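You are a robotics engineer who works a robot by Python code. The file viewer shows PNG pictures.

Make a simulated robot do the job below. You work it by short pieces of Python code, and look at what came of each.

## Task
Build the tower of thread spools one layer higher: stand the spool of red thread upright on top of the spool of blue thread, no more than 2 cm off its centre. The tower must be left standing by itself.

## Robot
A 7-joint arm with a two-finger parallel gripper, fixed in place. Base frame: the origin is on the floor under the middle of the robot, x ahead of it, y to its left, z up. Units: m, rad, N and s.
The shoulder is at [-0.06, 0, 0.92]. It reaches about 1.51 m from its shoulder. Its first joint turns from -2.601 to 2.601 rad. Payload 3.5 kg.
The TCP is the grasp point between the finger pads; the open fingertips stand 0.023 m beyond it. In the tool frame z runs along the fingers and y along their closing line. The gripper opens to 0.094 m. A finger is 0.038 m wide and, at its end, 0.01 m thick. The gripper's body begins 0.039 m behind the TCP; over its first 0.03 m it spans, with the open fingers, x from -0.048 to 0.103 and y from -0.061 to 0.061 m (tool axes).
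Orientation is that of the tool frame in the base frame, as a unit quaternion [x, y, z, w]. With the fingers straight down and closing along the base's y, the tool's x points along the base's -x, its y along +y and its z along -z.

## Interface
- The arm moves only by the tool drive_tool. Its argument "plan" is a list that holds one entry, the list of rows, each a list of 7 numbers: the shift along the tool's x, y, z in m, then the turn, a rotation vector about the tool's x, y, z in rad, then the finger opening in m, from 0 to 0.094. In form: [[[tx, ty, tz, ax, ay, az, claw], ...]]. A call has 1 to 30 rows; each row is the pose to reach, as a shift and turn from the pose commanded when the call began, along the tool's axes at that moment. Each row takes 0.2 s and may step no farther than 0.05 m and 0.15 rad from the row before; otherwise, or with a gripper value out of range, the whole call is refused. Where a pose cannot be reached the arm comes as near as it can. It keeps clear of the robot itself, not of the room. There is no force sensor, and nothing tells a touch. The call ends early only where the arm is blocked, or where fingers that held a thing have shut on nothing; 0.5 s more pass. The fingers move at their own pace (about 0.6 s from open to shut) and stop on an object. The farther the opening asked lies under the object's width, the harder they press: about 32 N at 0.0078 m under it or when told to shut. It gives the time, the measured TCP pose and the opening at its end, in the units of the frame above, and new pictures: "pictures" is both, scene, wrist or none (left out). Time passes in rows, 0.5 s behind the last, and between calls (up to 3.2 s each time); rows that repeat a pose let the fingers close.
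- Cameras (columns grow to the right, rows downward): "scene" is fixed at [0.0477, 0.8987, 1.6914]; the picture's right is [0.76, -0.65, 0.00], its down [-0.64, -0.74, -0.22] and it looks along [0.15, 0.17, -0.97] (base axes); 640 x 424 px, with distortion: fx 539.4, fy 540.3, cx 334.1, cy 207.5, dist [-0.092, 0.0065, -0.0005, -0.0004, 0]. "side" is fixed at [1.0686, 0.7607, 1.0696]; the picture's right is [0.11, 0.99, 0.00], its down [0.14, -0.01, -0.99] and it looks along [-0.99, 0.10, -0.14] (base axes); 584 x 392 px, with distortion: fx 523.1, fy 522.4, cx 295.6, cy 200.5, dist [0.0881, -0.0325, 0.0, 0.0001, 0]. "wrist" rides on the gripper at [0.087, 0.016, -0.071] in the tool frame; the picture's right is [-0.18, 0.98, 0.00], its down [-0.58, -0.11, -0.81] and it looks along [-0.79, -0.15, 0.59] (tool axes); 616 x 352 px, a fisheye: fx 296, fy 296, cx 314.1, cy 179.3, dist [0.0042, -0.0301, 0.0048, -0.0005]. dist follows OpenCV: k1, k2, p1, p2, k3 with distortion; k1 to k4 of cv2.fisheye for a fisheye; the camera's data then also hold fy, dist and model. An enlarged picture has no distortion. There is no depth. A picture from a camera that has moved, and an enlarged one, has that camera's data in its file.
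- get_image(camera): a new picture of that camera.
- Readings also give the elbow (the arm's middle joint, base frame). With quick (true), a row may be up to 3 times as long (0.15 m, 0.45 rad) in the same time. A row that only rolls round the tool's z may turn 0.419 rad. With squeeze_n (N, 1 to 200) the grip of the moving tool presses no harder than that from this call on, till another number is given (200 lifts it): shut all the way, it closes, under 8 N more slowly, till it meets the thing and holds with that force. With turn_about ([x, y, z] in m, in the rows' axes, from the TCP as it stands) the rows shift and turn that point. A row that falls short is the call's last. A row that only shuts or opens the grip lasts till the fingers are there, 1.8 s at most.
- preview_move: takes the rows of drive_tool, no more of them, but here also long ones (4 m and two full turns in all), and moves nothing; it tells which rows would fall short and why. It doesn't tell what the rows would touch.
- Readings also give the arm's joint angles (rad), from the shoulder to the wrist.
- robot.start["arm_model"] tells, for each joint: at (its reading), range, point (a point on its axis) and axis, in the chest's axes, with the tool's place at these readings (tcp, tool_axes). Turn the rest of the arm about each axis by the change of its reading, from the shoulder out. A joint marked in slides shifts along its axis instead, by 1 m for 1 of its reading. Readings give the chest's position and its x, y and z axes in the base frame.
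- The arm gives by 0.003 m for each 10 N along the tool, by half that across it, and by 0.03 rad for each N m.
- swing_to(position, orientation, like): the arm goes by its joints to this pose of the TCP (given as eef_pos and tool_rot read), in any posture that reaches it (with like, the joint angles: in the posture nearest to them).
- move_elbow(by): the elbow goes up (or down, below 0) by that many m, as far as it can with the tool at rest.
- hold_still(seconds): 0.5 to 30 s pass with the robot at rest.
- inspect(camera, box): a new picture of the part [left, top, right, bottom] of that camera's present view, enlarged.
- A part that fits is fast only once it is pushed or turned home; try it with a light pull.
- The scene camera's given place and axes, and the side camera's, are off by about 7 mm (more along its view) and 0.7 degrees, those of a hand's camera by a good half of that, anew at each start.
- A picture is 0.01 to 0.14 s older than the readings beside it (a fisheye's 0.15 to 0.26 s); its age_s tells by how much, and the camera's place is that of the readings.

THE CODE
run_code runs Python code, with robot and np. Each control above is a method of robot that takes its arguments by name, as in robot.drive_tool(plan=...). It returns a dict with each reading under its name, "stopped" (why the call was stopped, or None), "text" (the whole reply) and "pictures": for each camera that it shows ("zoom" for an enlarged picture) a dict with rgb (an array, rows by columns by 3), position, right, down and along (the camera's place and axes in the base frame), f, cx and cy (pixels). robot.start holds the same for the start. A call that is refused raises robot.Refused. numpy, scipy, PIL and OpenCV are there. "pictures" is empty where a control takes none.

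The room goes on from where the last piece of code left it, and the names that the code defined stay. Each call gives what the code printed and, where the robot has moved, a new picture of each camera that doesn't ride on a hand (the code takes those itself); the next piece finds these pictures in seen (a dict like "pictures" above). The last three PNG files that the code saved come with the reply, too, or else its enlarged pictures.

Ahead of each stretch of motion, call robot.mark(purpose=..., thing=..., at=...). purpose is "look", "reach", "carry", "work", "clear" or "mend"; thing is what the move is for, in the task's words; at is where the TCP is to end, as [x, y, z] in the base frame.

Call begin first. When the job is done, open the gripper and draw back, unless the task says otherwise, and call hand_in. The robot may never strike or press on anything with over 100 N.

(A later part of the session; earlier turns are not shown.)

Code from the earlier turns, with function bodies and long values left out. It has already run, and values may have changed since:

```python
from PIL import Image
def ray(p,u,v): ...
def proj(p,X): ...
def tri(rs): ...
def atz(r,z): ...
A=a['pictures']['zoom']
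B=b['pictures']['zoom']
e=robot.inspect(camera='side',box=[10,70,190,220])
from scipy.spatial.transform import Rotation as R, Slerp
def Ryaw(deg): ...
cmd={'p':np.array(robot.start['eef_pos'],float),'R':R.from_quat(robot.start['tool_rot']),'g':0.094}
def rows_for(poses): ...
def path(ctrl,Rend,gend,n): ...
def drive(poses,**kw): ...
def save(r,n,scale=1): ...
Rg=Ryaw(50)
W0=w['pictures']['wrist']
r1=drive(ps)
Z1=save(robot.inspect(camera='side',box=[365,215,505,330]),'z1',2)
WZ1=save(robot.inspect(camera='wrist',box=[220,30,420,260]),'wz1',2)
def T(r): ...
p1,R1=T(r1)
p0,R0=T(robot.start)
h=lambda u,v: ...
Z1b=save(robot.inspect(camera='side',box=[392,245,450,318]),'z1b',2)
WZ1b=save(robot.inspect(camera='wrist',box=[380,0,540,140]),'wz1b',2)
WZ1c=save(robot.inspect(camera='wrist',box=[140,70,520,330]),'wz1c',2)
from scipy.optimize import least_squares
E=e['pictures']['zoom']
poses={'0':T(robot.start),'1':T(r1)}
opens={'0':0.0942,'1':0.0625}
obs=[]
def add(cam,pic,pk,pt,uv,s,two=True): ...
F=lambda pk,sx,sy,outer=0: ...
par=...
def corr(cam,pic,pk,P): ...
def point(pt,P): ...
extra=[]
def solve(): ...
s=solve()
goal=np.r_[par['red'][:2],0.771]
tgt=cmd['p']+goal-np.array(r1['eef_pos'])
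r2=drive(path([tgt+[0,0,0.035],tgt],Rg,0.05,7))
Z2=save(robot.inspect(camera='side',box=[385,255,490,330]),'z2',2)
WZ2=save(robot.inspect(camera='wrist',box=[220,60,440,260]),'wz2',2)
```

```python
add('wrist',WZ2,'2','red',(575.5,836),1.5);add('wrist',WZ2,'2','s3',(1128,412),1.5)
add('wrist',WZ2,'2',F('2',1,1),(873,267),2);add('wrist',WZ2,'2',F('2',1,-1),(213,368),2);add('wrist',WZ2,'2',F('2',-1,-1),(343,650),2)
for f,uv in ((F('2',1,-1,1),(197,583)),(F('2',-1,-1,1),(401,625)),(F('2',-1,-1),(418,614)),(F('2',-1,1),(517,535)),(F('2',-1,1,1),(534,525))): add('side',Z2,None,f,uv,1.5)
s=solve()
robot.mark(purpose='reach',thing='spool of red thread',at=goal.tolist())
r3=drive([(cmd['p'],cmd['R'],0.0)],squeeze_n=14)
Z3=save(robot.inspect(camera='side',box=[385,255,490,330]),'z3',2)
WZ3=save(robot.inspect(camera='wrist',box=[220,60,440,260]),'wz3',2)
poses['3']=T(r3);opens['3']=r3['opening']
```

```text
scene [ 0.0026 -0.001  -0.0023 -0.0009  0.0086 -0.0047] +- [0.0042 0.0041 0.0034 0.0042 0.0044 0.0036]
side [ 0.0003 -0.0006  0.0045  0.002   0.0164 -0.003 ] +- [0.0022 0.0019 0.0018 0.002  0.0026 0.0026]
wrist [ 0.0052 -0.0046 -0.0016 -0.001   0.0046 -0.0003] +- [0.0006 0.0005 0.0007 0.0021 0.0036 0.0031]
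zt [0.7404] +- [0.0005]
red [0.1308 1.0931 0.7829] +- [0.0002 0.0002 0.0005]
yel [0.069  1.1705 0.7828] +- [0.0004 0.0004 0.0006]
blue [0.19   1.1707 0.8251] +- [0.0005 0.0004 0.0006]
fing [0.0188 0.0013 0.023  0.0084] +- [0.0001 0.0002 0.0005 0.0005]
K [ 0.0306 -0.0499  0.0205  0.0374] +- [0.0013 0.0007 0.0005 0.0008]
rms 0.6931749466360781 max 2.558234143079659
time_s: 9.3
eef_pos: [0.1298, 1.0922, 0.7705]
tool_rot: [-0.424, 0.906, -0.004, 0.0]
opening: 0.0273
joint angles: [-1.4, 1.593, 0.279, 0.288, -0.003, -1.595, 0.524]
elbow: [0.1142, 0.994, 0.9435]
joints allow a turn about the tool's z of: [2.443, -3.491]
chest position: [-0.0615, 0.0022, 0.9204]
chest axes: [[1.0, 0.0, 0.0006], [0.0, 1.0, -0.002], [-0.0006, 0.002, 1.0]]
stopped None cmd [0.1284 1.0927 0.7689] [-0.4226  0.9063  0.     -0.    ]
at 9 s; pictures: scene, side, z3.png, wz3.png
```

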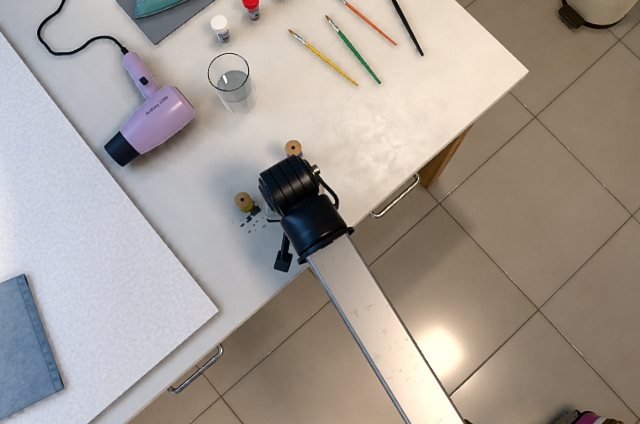

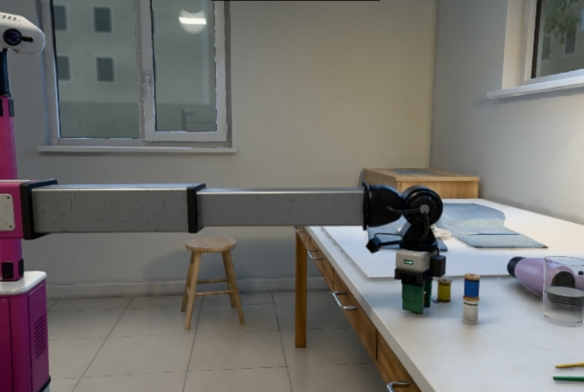

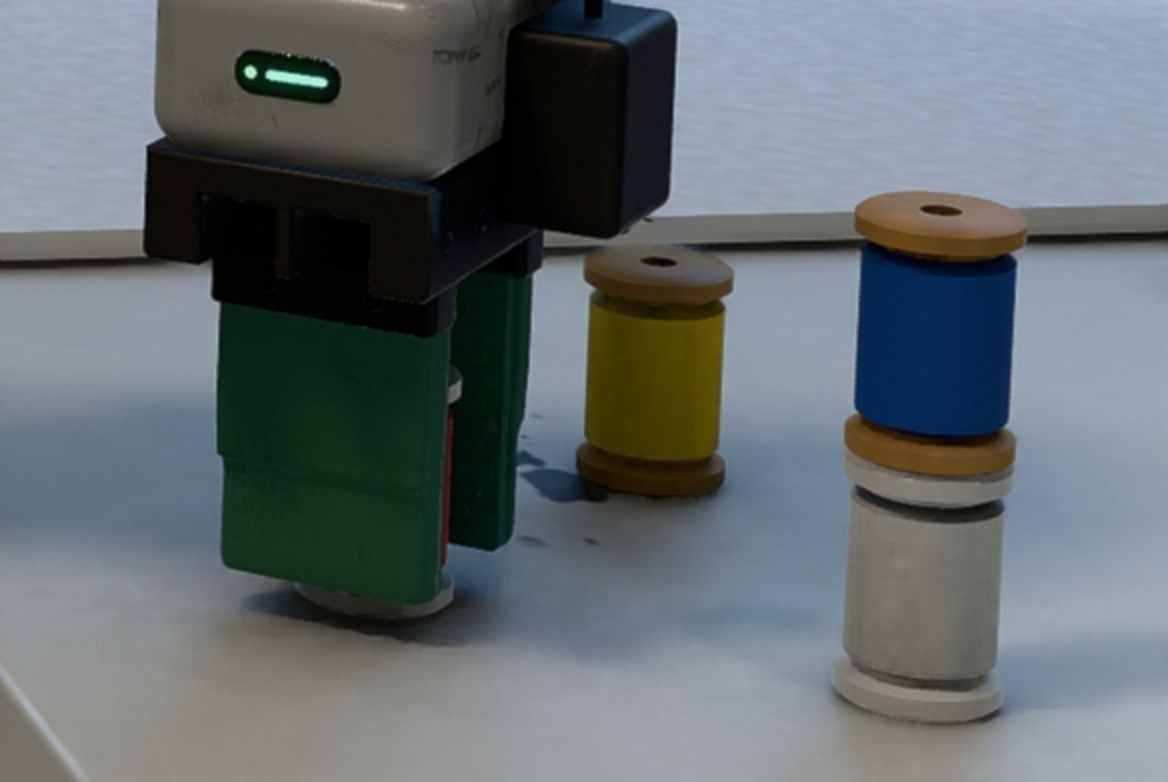

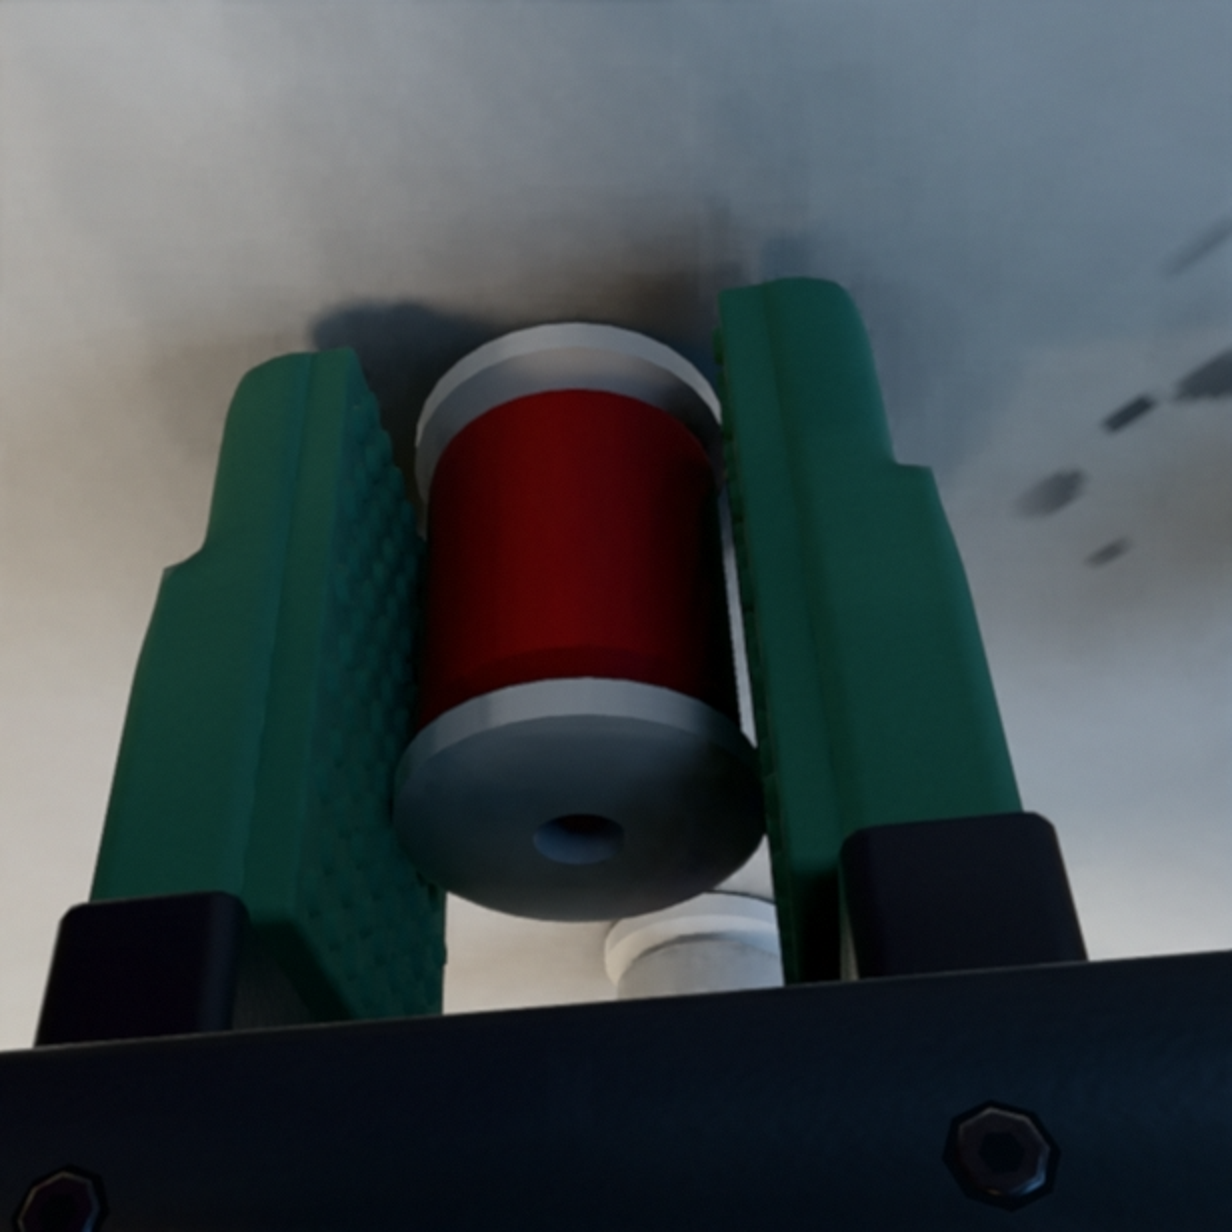

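```python
cg=cmd['p'].copy()
dl=np.r_[par['blue'][:2]-par['red'][:2]-[0.0001,0.0005],par['blue'][2]-par['zt'][0]]
hov=cg+dl+[0,0,0.012]
ps=path([cg+[0,0,0.13],hov+[-0.01,-0.013,0.055],hov],Rg,0.0,14)
for p,_,_ in ps: print(round(np.linalg.norm((p-hov)[:2]),3),round(p[2]-cg[2]-dl[2],3))
assert all(p[2]-cg[2]-dl[2]>0.011 for p,_,_ in ps if np.linalg.norm((p-hov)[:2])<0.06)
pv=robot.preview_move(plan=[rows_for(ps)])['text'];print(pv);assert 'every row is in reach' in pv
robot.mark(purpose='carry',thing='spool of red thread',at=hov.tolist())
r4=drive(ps)
poses['4']=T(r4);opens['4']=r4['opening']
Z4=save(robot.inspect(camera='side',box=[440,232,505,302]),'z4',2)
WZ4=save(robot.inspect(camera='wrist',box=[220,60,440,260]),'wz4',2)
WZ4b=save(robot.inspect(camera='wrist',box=[270,40,390,160]),'wz4b',2)
```

```text
0.097 -0.082
0.097 -0.075
0.096 -0.063
0.095 -0.047
0.091 -0.029
0.085 -0.008
0.075 0.011
0.061 0.028
0.043 0.039
0.024 0.039
0.011 0.031
0.004 0.021
0.001 0.014
0.0 0.012
every row is in reach
time_s: 12.4
eef_pos: [0.1891, 1.1686, 0.8665]
tool_rot: [-0.424, 0.906, -0.004, 0.0]
opening: 0.0272
joint angles: [-1.361, 1.674, 0.325, 0.335, -0.003, -1.674, 0.485]
elbow: [0.1696, 1.069, 1.0332]
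joints allow a turn about the tool's z of: [2.443, -3.491]
chest position: [-0.0614, 0.0023, 0.9204]
chest axes: [[1.0, 0.0, 0.0006], [0.0, 1.0, -0.0022], [-0.0006, 0.0022, 1.0]]
stopped None cmd [0.1876 1.1698 0.8656] [-0.4226  0.9063  0.     -0.    ]
at 12 s; pictures: scene, side, z4.png, wz4.png, wz4b.png
```

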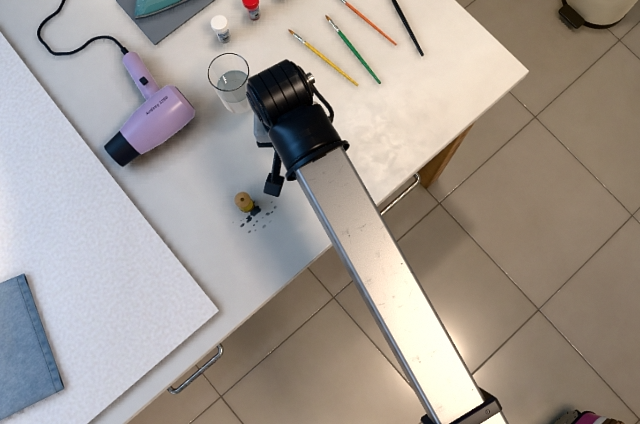

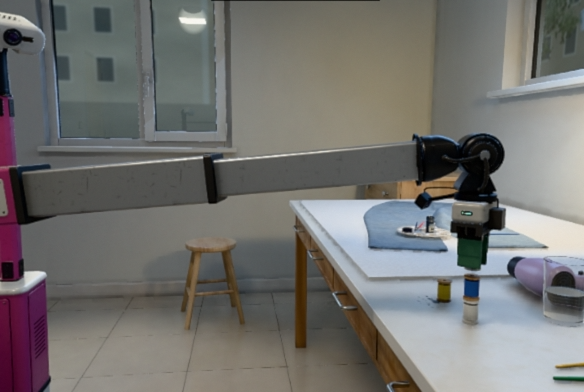

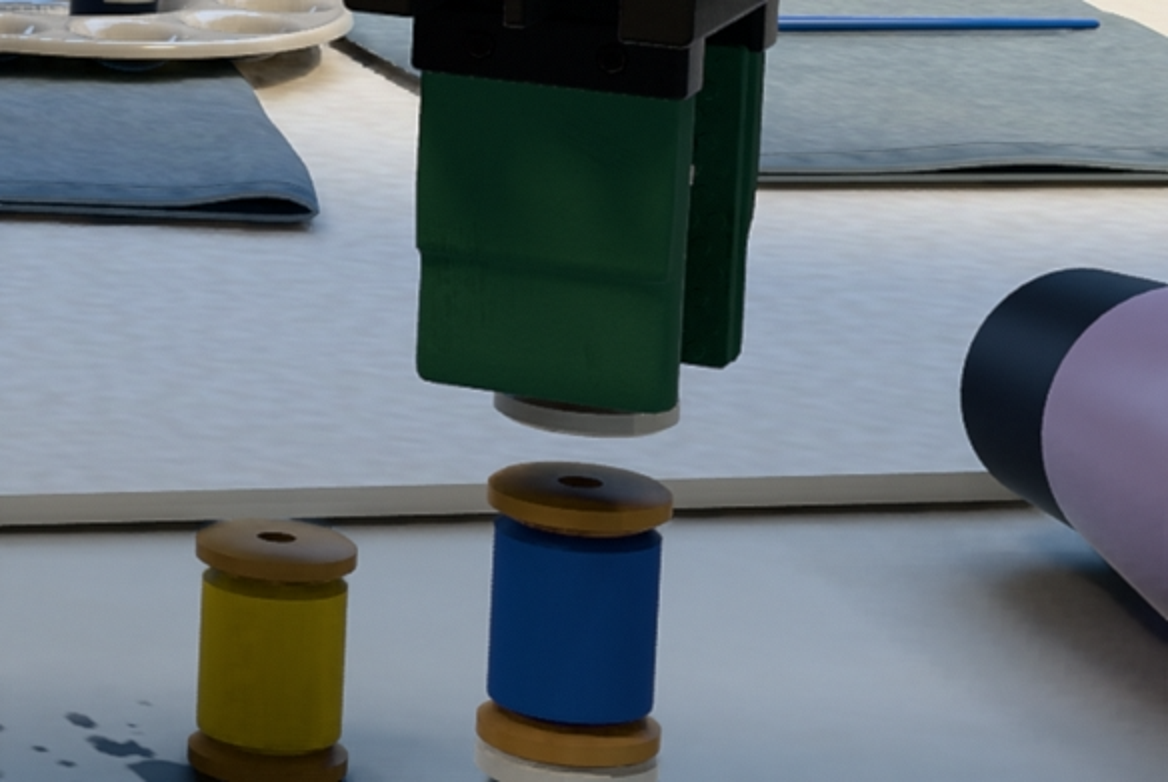

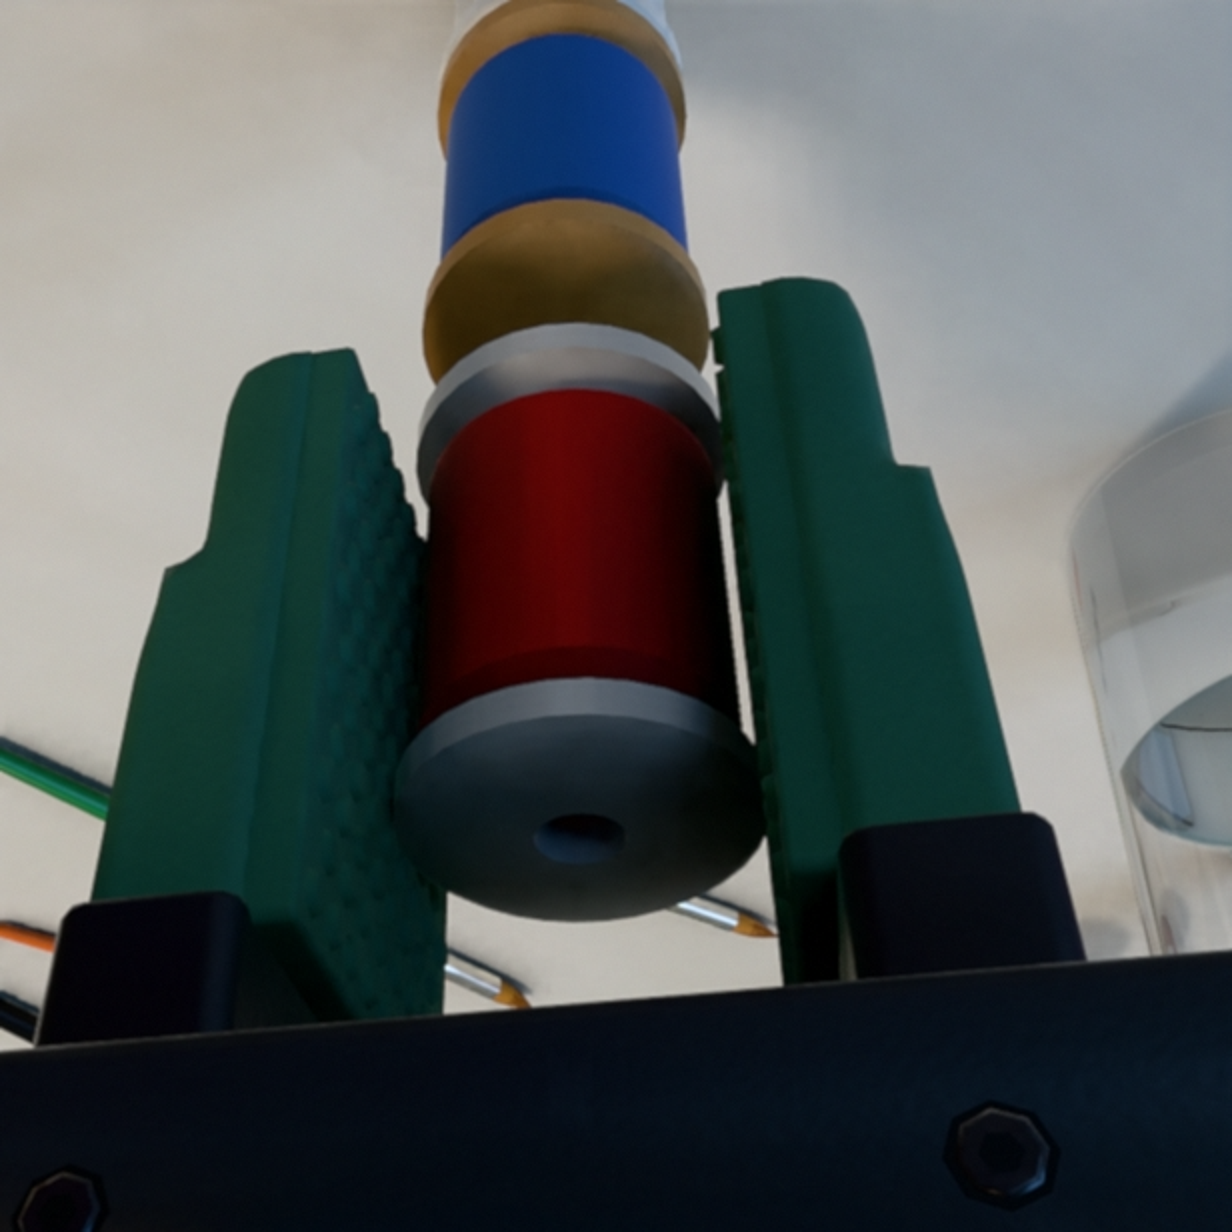

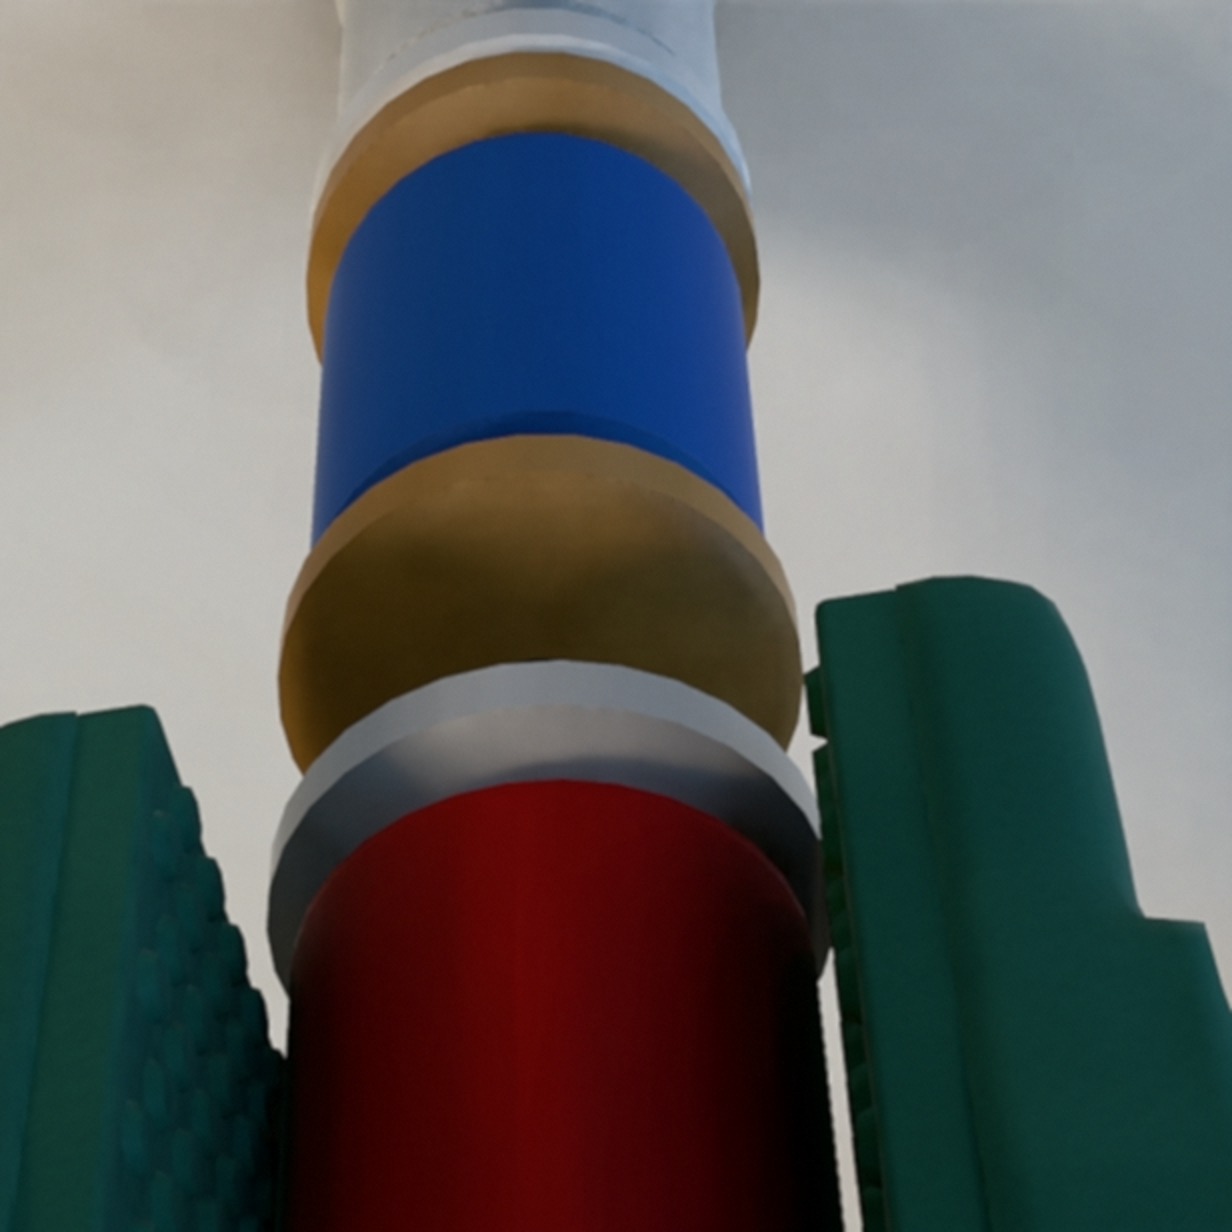

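```python
Z4c=robot.inspect(camera='side',box=[458,262,486,284])['pictures']['zoom']
im=np.clip((Z4c['rgb']/255.)**0.6*255,0,255).astype(np.uint8)
Image.fromarray(im).resize((im.shape[1]*2,im.shape[0]*2),Image.BICUBIC).save('z4c.png')
cs=corr('side',Z4,None,par);cw=corr('wrist',WZ4b,'4',par)
print('blue top',tri([ray(cs,*h(580,482)),ray(cw,*h(541,684))]))
print('red bottom',tri([ray(cs,*h(587,412)),ray(cw,*h(550,875))]))
cs2=corr('side',Z4c,None,par)
for dz in (0,0.0113): print(proj(cs2,par['blue']+[0,0,dz])*2+.5, proj(cs2,par['blue']+[0.0143*.906,-0.0143*.423,dz])*2+.5)
```

```text
blue top (array([0.18911983, 1.16886558, 0.82373876]), [np.float64(0.0023603003397572684), np.float64(0.002360300339757493)])
red bottom (array([0.19033394, 1.16977603, 0.8357569 ]), [np.float64(0.0015444681977489659), np.float64(0.0015444681977486573)])
[[586.61971772 458.04189532]] [[584.26773324 521.41257704]]
[[594.72900081 262.89962777]] [[592.49178466 323.51855602]]
at 12 s; pictures: z4c.png
```

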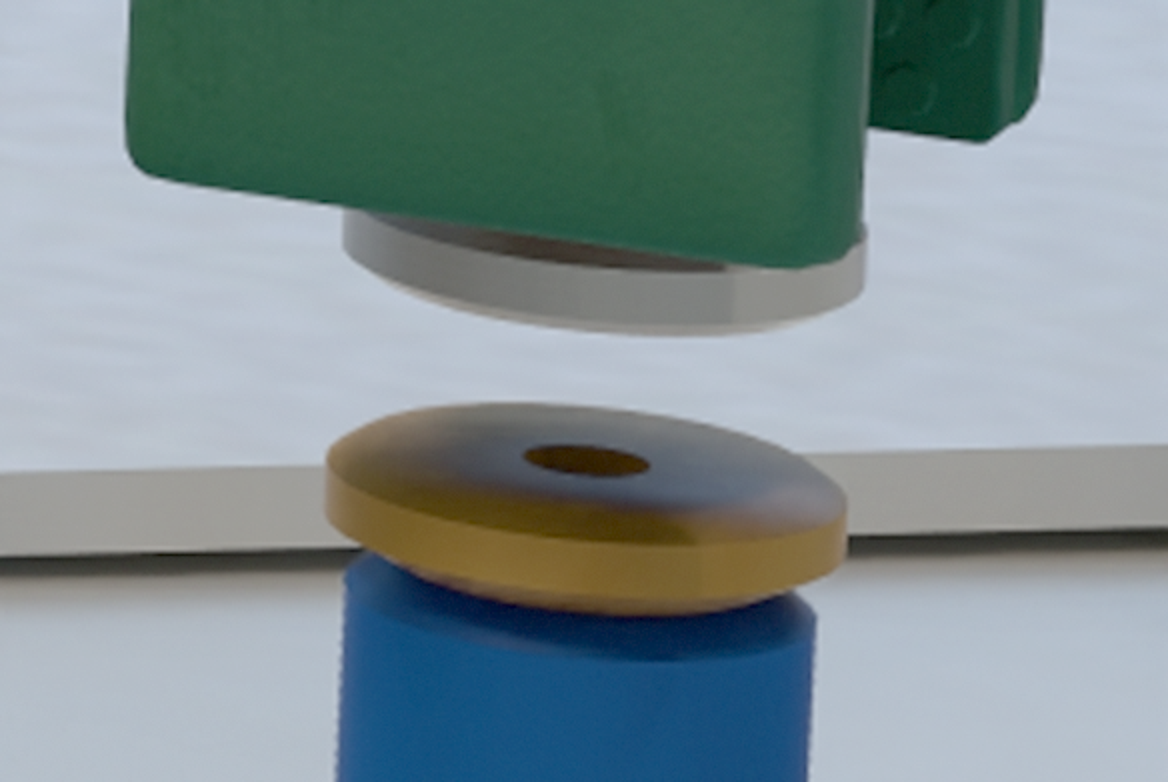

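```python
pl=cmd['p']+[-0.0003,-0.0004,-0.0108]
robot.mark(purpose='carry',thing='spool of red thread',at=pl.tolist())
r5=drive(path([pl],Rg,0.0,5))
poses['5']=T(r5)
Z5=robot.inspect(camera='side',box=[458,262,486,284])['pictures']['zoom']
im=np.clip((Z5['rgb']/255.)**0.6*255,0,255).astype(np.uint8)
Image.fromarray(im).resize((im.shape[1]*2,im.shape[0]*2),Image.BICUBIC).save('z5.png')
WZ5=save(robot.inspect(camera='wrist',box=[270,40,390,160]),'wz5',2)
```

```text
time_s: 13.8
eef_pos: [0.1886, 1.1686, 0.8581]
tool_rot: [-0.424, 0.906, -0.004, 0.0]
opening: 0.0272
joint angles: [-1.361, 1.665, 0.325, 0.333, -0.003, -1.667, 0.485]
elbow: [0.1678, 1.0665, 1.0233]
joints allow a turn about the tool's z of: [2.443, -3.491]
chest position: [-0.0614, 0.0023, 0.9204]
chest axes: [[1.0, 0.0, 0.0006], [0.0, 1.0, -0.0021], [-0.0006, 0.0021, 1.0]]
stopped None cmd [0.1873 1.1694 0.8548] [-0.4226  0.9063  0.      0.    ]
at 14 s; pictures: scene, side, z5.png, wz5.png
```

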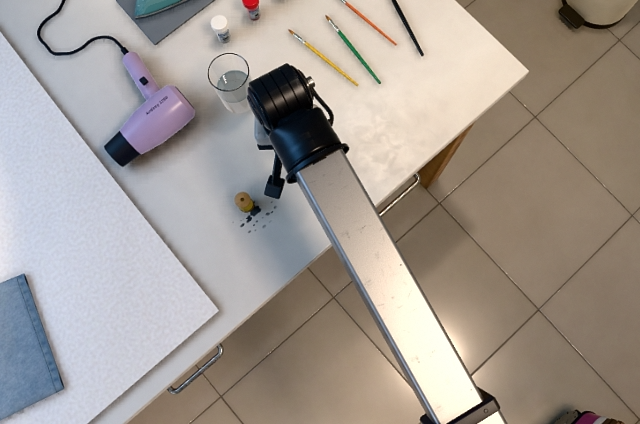

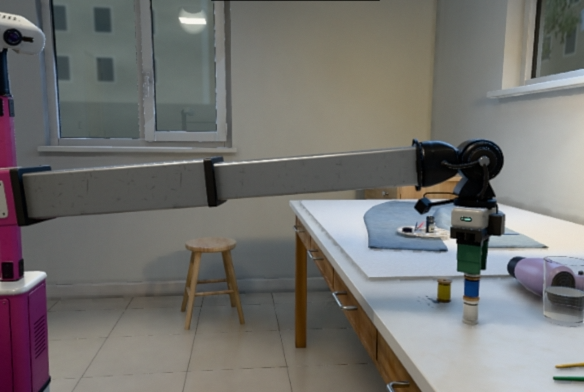

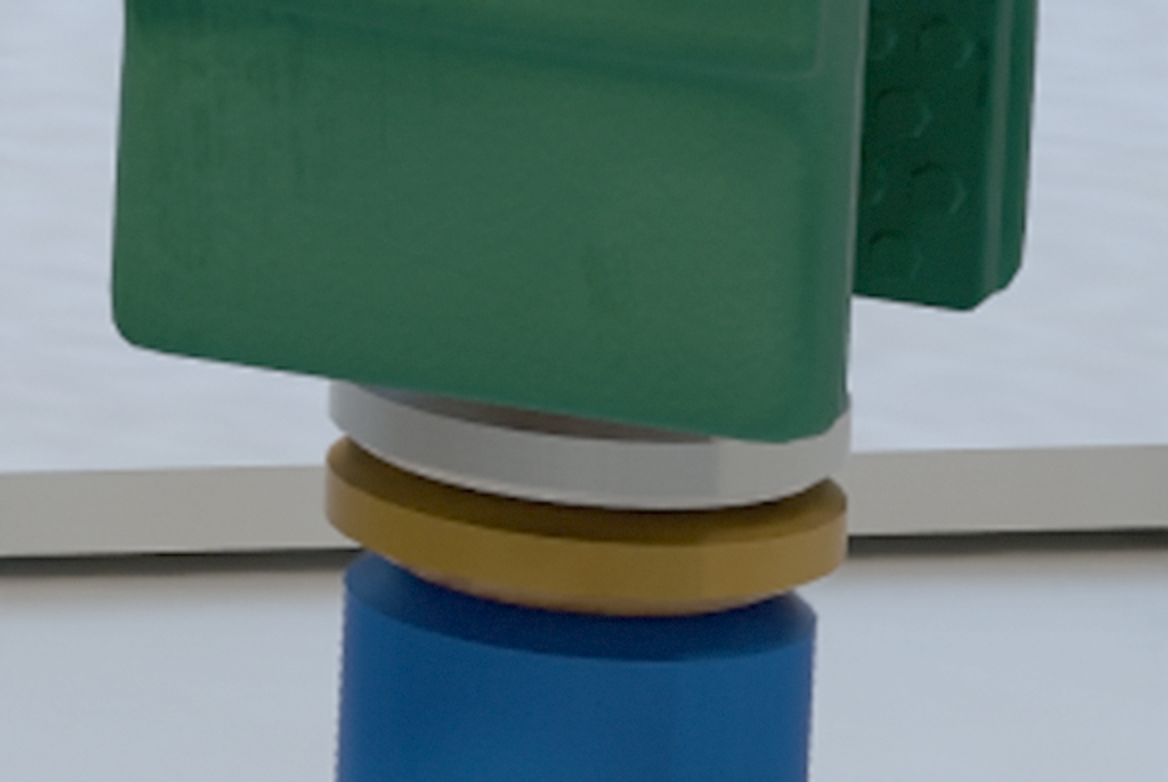

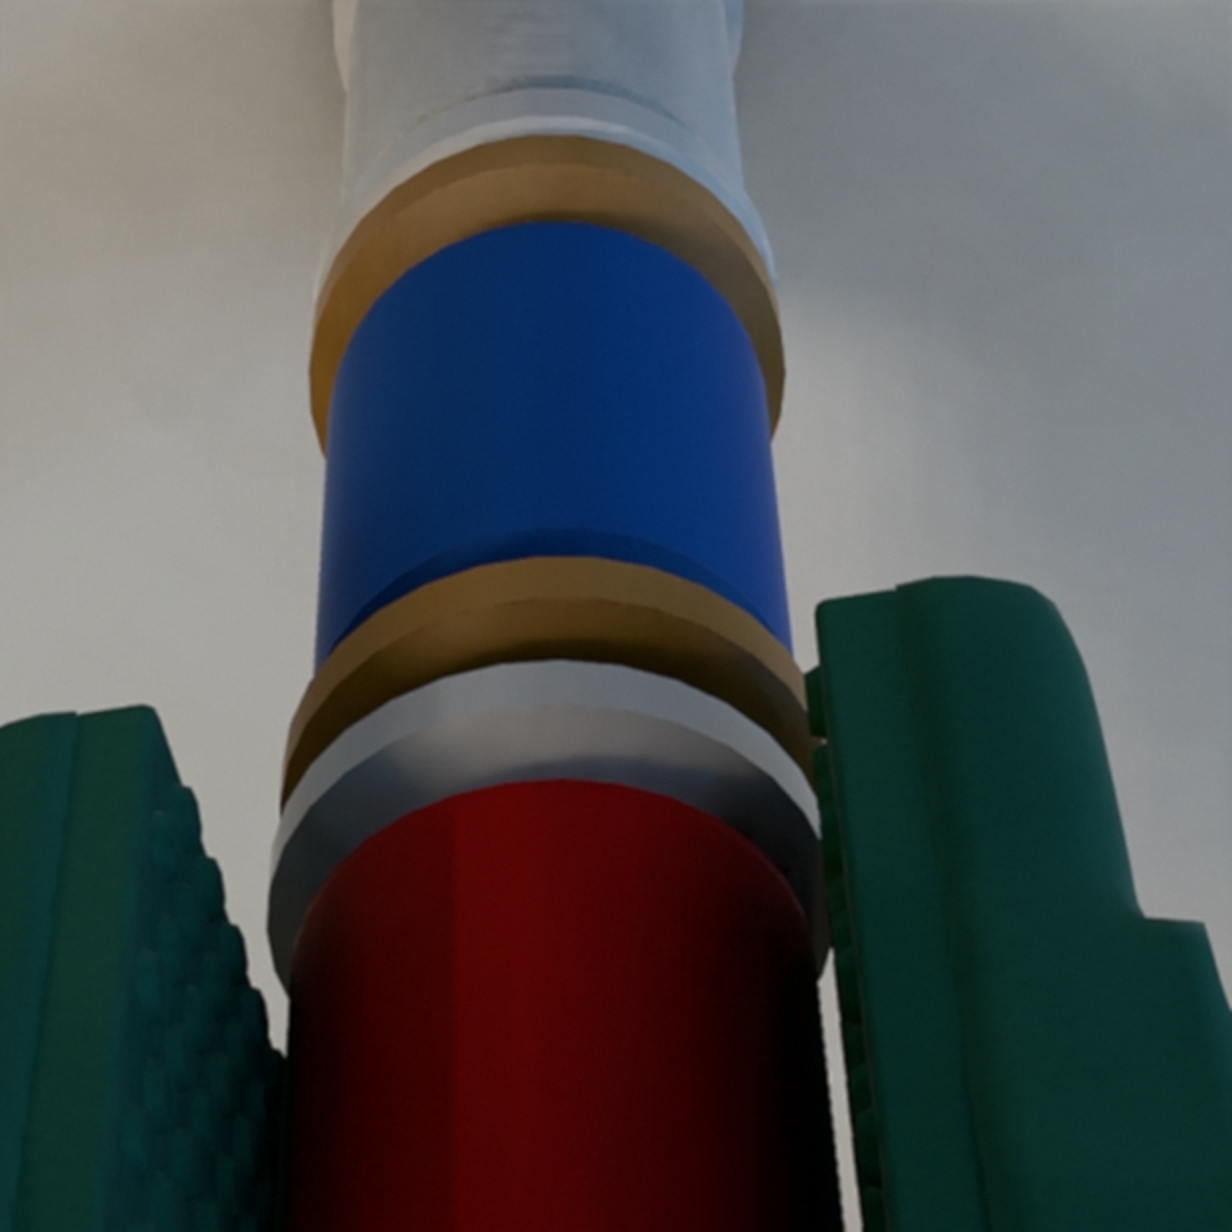

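```python
Z5b=robot.inspect(camera='side',box=[452,268,492,308])['pictures']['zoom']
im=np.clip((Z5b['rgb']/255.)**0.6*255,0,255).astype(np.uint8)
Image.fromarray(im[:,170:420]).resize((250*4,im.shape[0]*4),Image.BICUBIC).save('z5b.png')
```

```text
at 14 s; pictures: z5b.png
```

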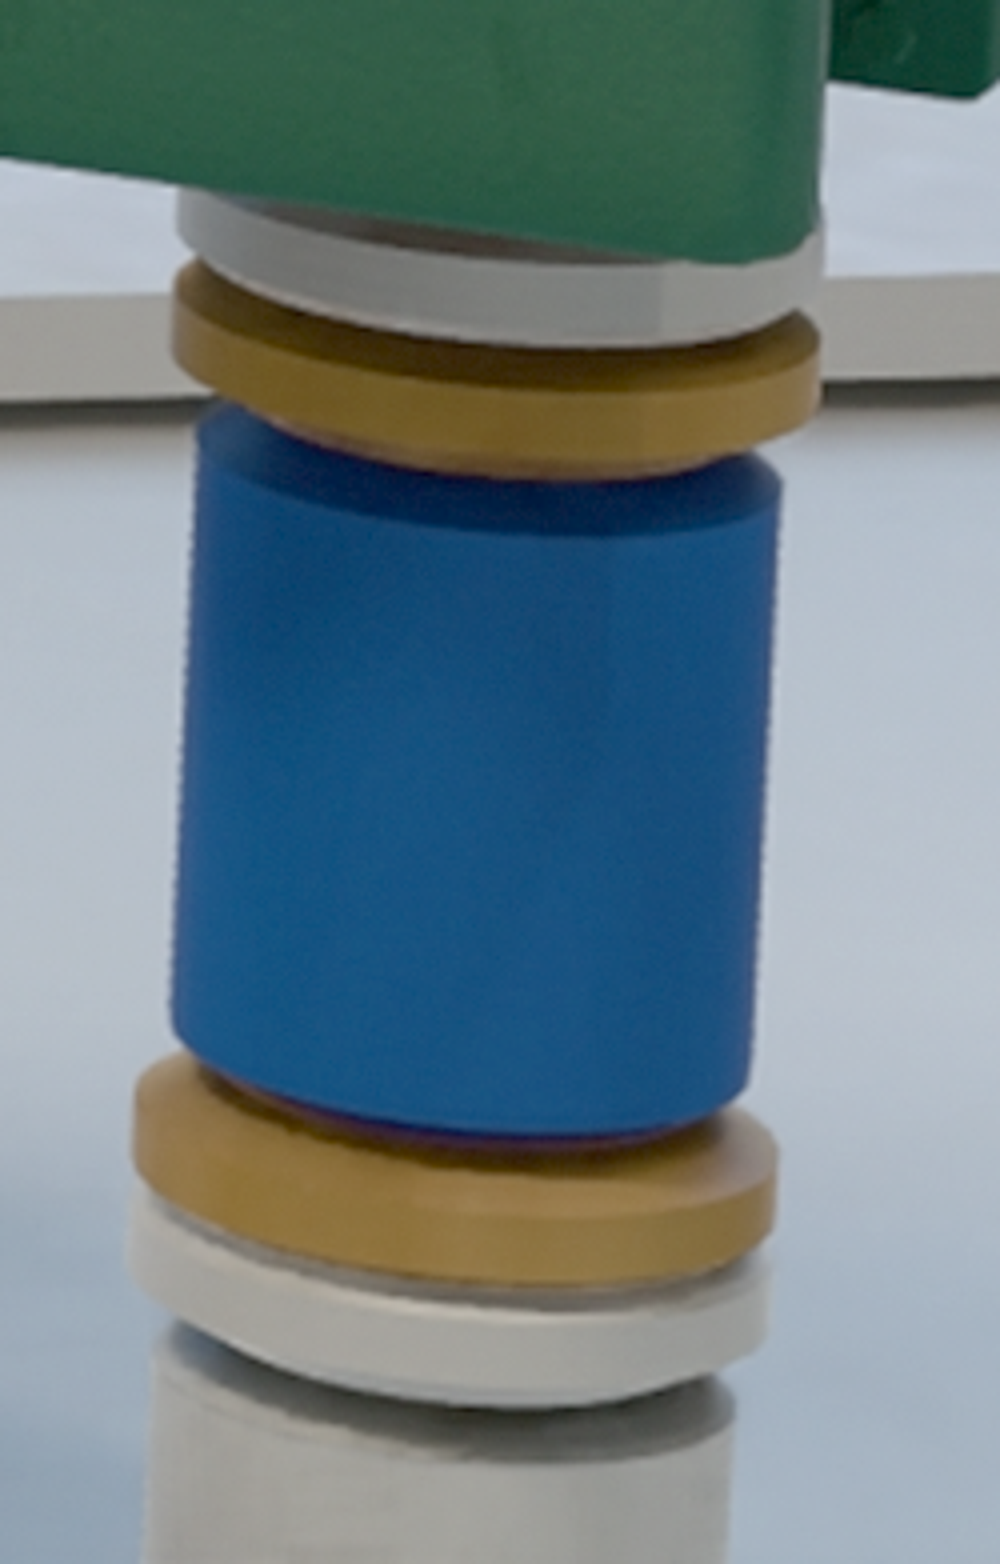

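```python
pl2=cmd['p']+[-0.0002,0,-0.0009]
robot.mark(purpose='carry',thing='spool of red thread',at=pl2.tolist())
r6=drive([(pl2,Rg,0.0)])
Z6=robot.inspect(camera='side',box=[458,262,486,284])['pictures']['zoom']
im=np.clip((Z6['rgb']/255.)**0.6*255,0,255).astype(np.uint8)
Image.fromarray(im).resize((im.shape[1]*2,im.shape[0]*2),Image.BICUBIC).save('z6.png')
robot.mark(purpose='clear',thing='spool of red thread',at=pl2.tolist())
r7=drive([(pl2,Rg,g) for g in (0.031,0.037,0.05,0.07)])
Z7=save(robot.inspect(camera='side',box=[430,240,515,330]),'z7',2)
WZ7=save(robot.inspect(camera='wrist',box=[190,30,470,260]),'wz7',2)
```

```text
time_s: 14.4
eef_pos: [0.1891, 1.1677, 0.8561]
tool_rot: [-0.424, 0.906, -0.003, 0.001]
opening: 0.0272
joint angles: [-1.361, 1.663, 0.325, 0.333, -0.003, -1.665, 0.485]
elbow: [0.1676, 1.0689, 1.0219]
joints allow a turn about the tool's z of: [2.443, -3.491]
chest position: [-0.0614, 0.0022, 0.9204]
chest axes: [[1.0, 0.0, 0.0006], [0.0, 1.0, -0.0021], [-0.0006, 0.0021, 1.0]]
stopped None cmd [0.1871 1.1694 0.8539] [-0.4226  0.9063  0.      0.    ]
time_s: 16.3
eef_pos: [0.1891, 1.1676, 0.8557]
tool_rot: [-0.424, 0.906, -0.001, 0.003]
opening: 0.0702
joint angles: [-1.361, 1.663, 0.325, 0.333, -0.005, -1.658, 0.485]
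elbow: [0.1693, 1.0671, 1.0212]
joints allow a turn about the tool's z of: [2.443, -3.491]
chest position: [-0.0614, 0.0023, 0.9204]
chest axes: [[1.0, 0.0, 0.0006], [0.0, 1.0, -0.0021], [-0.0006, 0.0021, 1.0]]
stopped None cmd [0.1871 1.1694 0.8539] [-0.4226  0.9063  0.      0.    ]
at 16 s; pictures: scene, side, z6.png, z7.png, wz7.png
```

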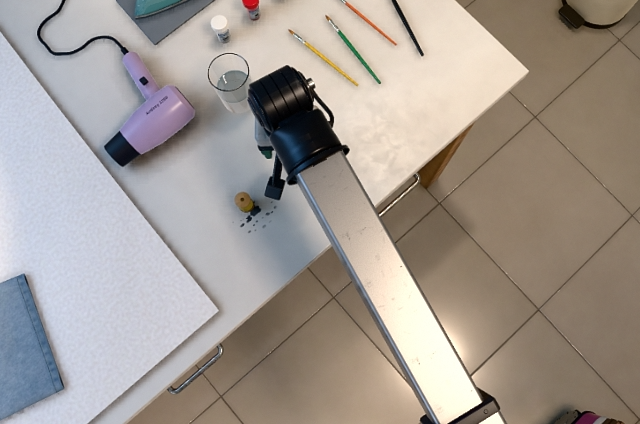

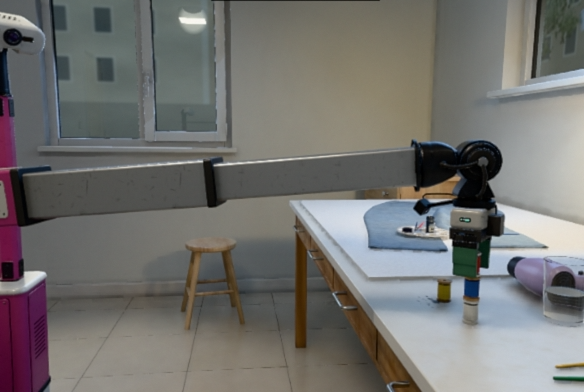

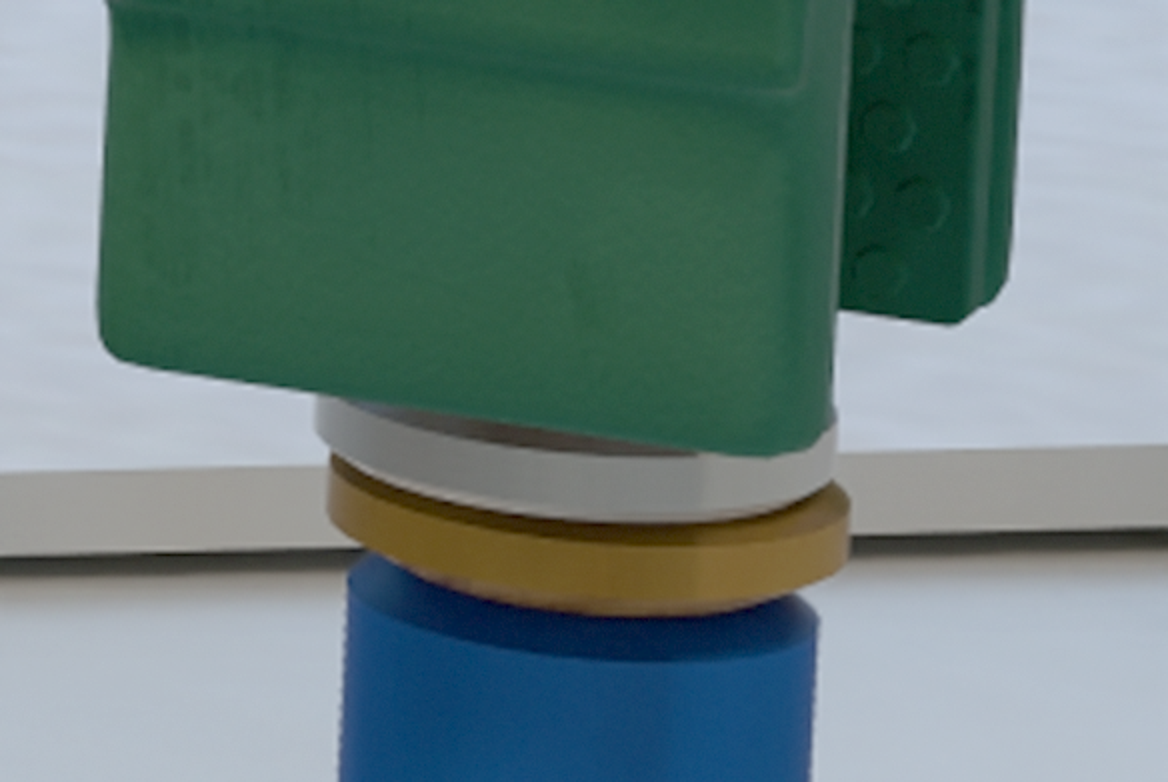

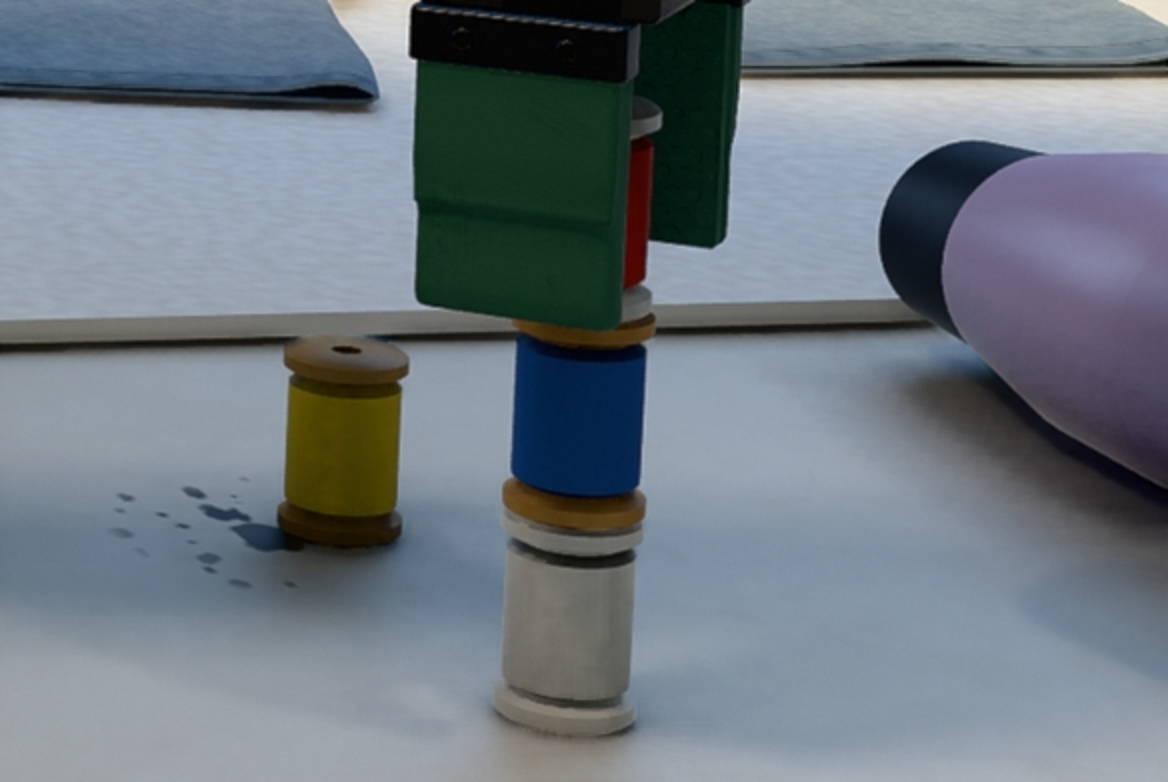

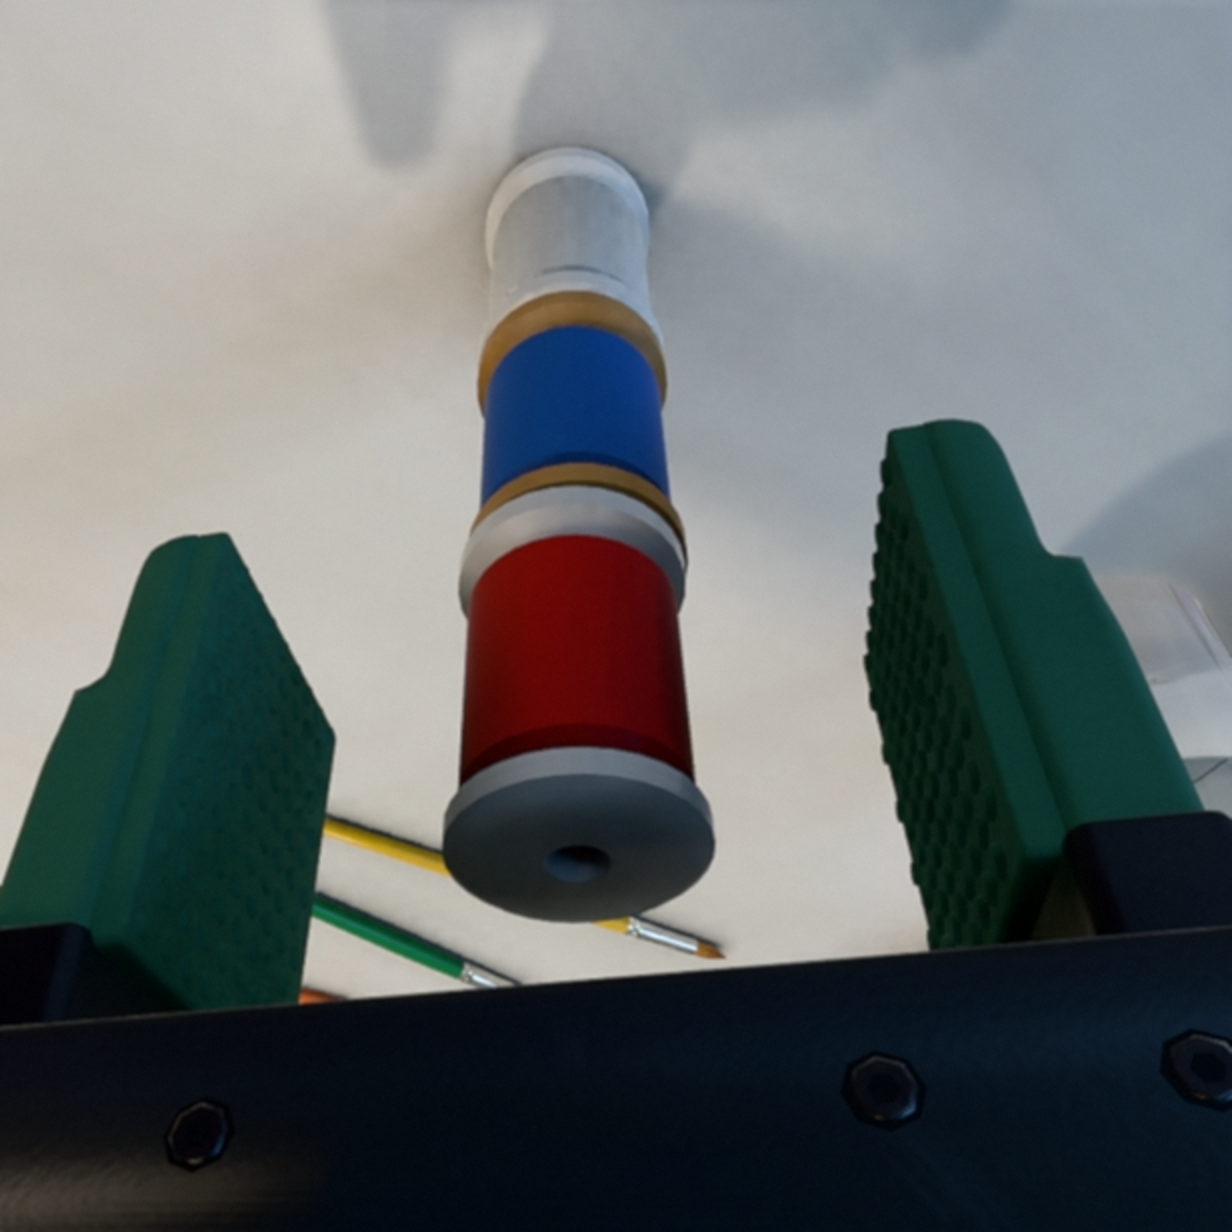

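```python
c0=cmd['p'].copy();end=c0+[-0.04,-0.13,0.15]
ps=path([c0+[0,0,0.11],c0+[0,0,0.15],end],Rg,0.094,12)
for p,_,_ in ps[:6]: print((p-c0).round(4))
assert all(np.linalg.norm((p-c0)[:2])<0.003 for p,_,_ in ps if p[2]-c0[2]<0.055)
pv=robot.preview_move(plan=[rows_for(ps)])['text'];assert 'every row is in reach' in pv
robot.mark(purpose='clear',thing='spool of red thread',at=end.tolist())
r8=drive(ps)
Z8=save(robot.inspect(camera='side',box=[430,240,515,330]),'z8',2)
S8=save(robot.inspect(camera='scene',box=[220,115,330,225]),'s8',2)
```

```text
[-0.     -0.      0.0042]
[-0.     -0.      0.0166]
[-0.0001 -0.0002  0.0362]
[-0.0004 -0.0013  0.0618]
[-0.0017 -0.0056  0.0912]
[-0.0058 -0.0189  0.1198]
time_s: 19.0
eef_pos: [0.1464, 1.039, 1.005]
tool_rot: [-0.424, 0.905, 0.0, 0.003]
opening: 0.0924
joint angles: [-1.374, 1.813, 0.271, 0.279, -0.005, -1.805, 0.497]
elbow: [0.1308, 0.9414, 1.1578]
joints allow a turn about the tool's z of: [2.443, -3.491]
chest position: [-0.0614, 0.002, 0.9204]
chest axes: [[1.0, 0.0, 0.0006], [0.0, 1.0, -0.0019], [-0.0006, 0.0019, 1.0]]
stopped None cmd [0.1471 1.0394 1.0039] [-0.4226  0.9063  0.      0.    ]
at 19 s; pictures: scene, side, z8.png, s8.png
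```

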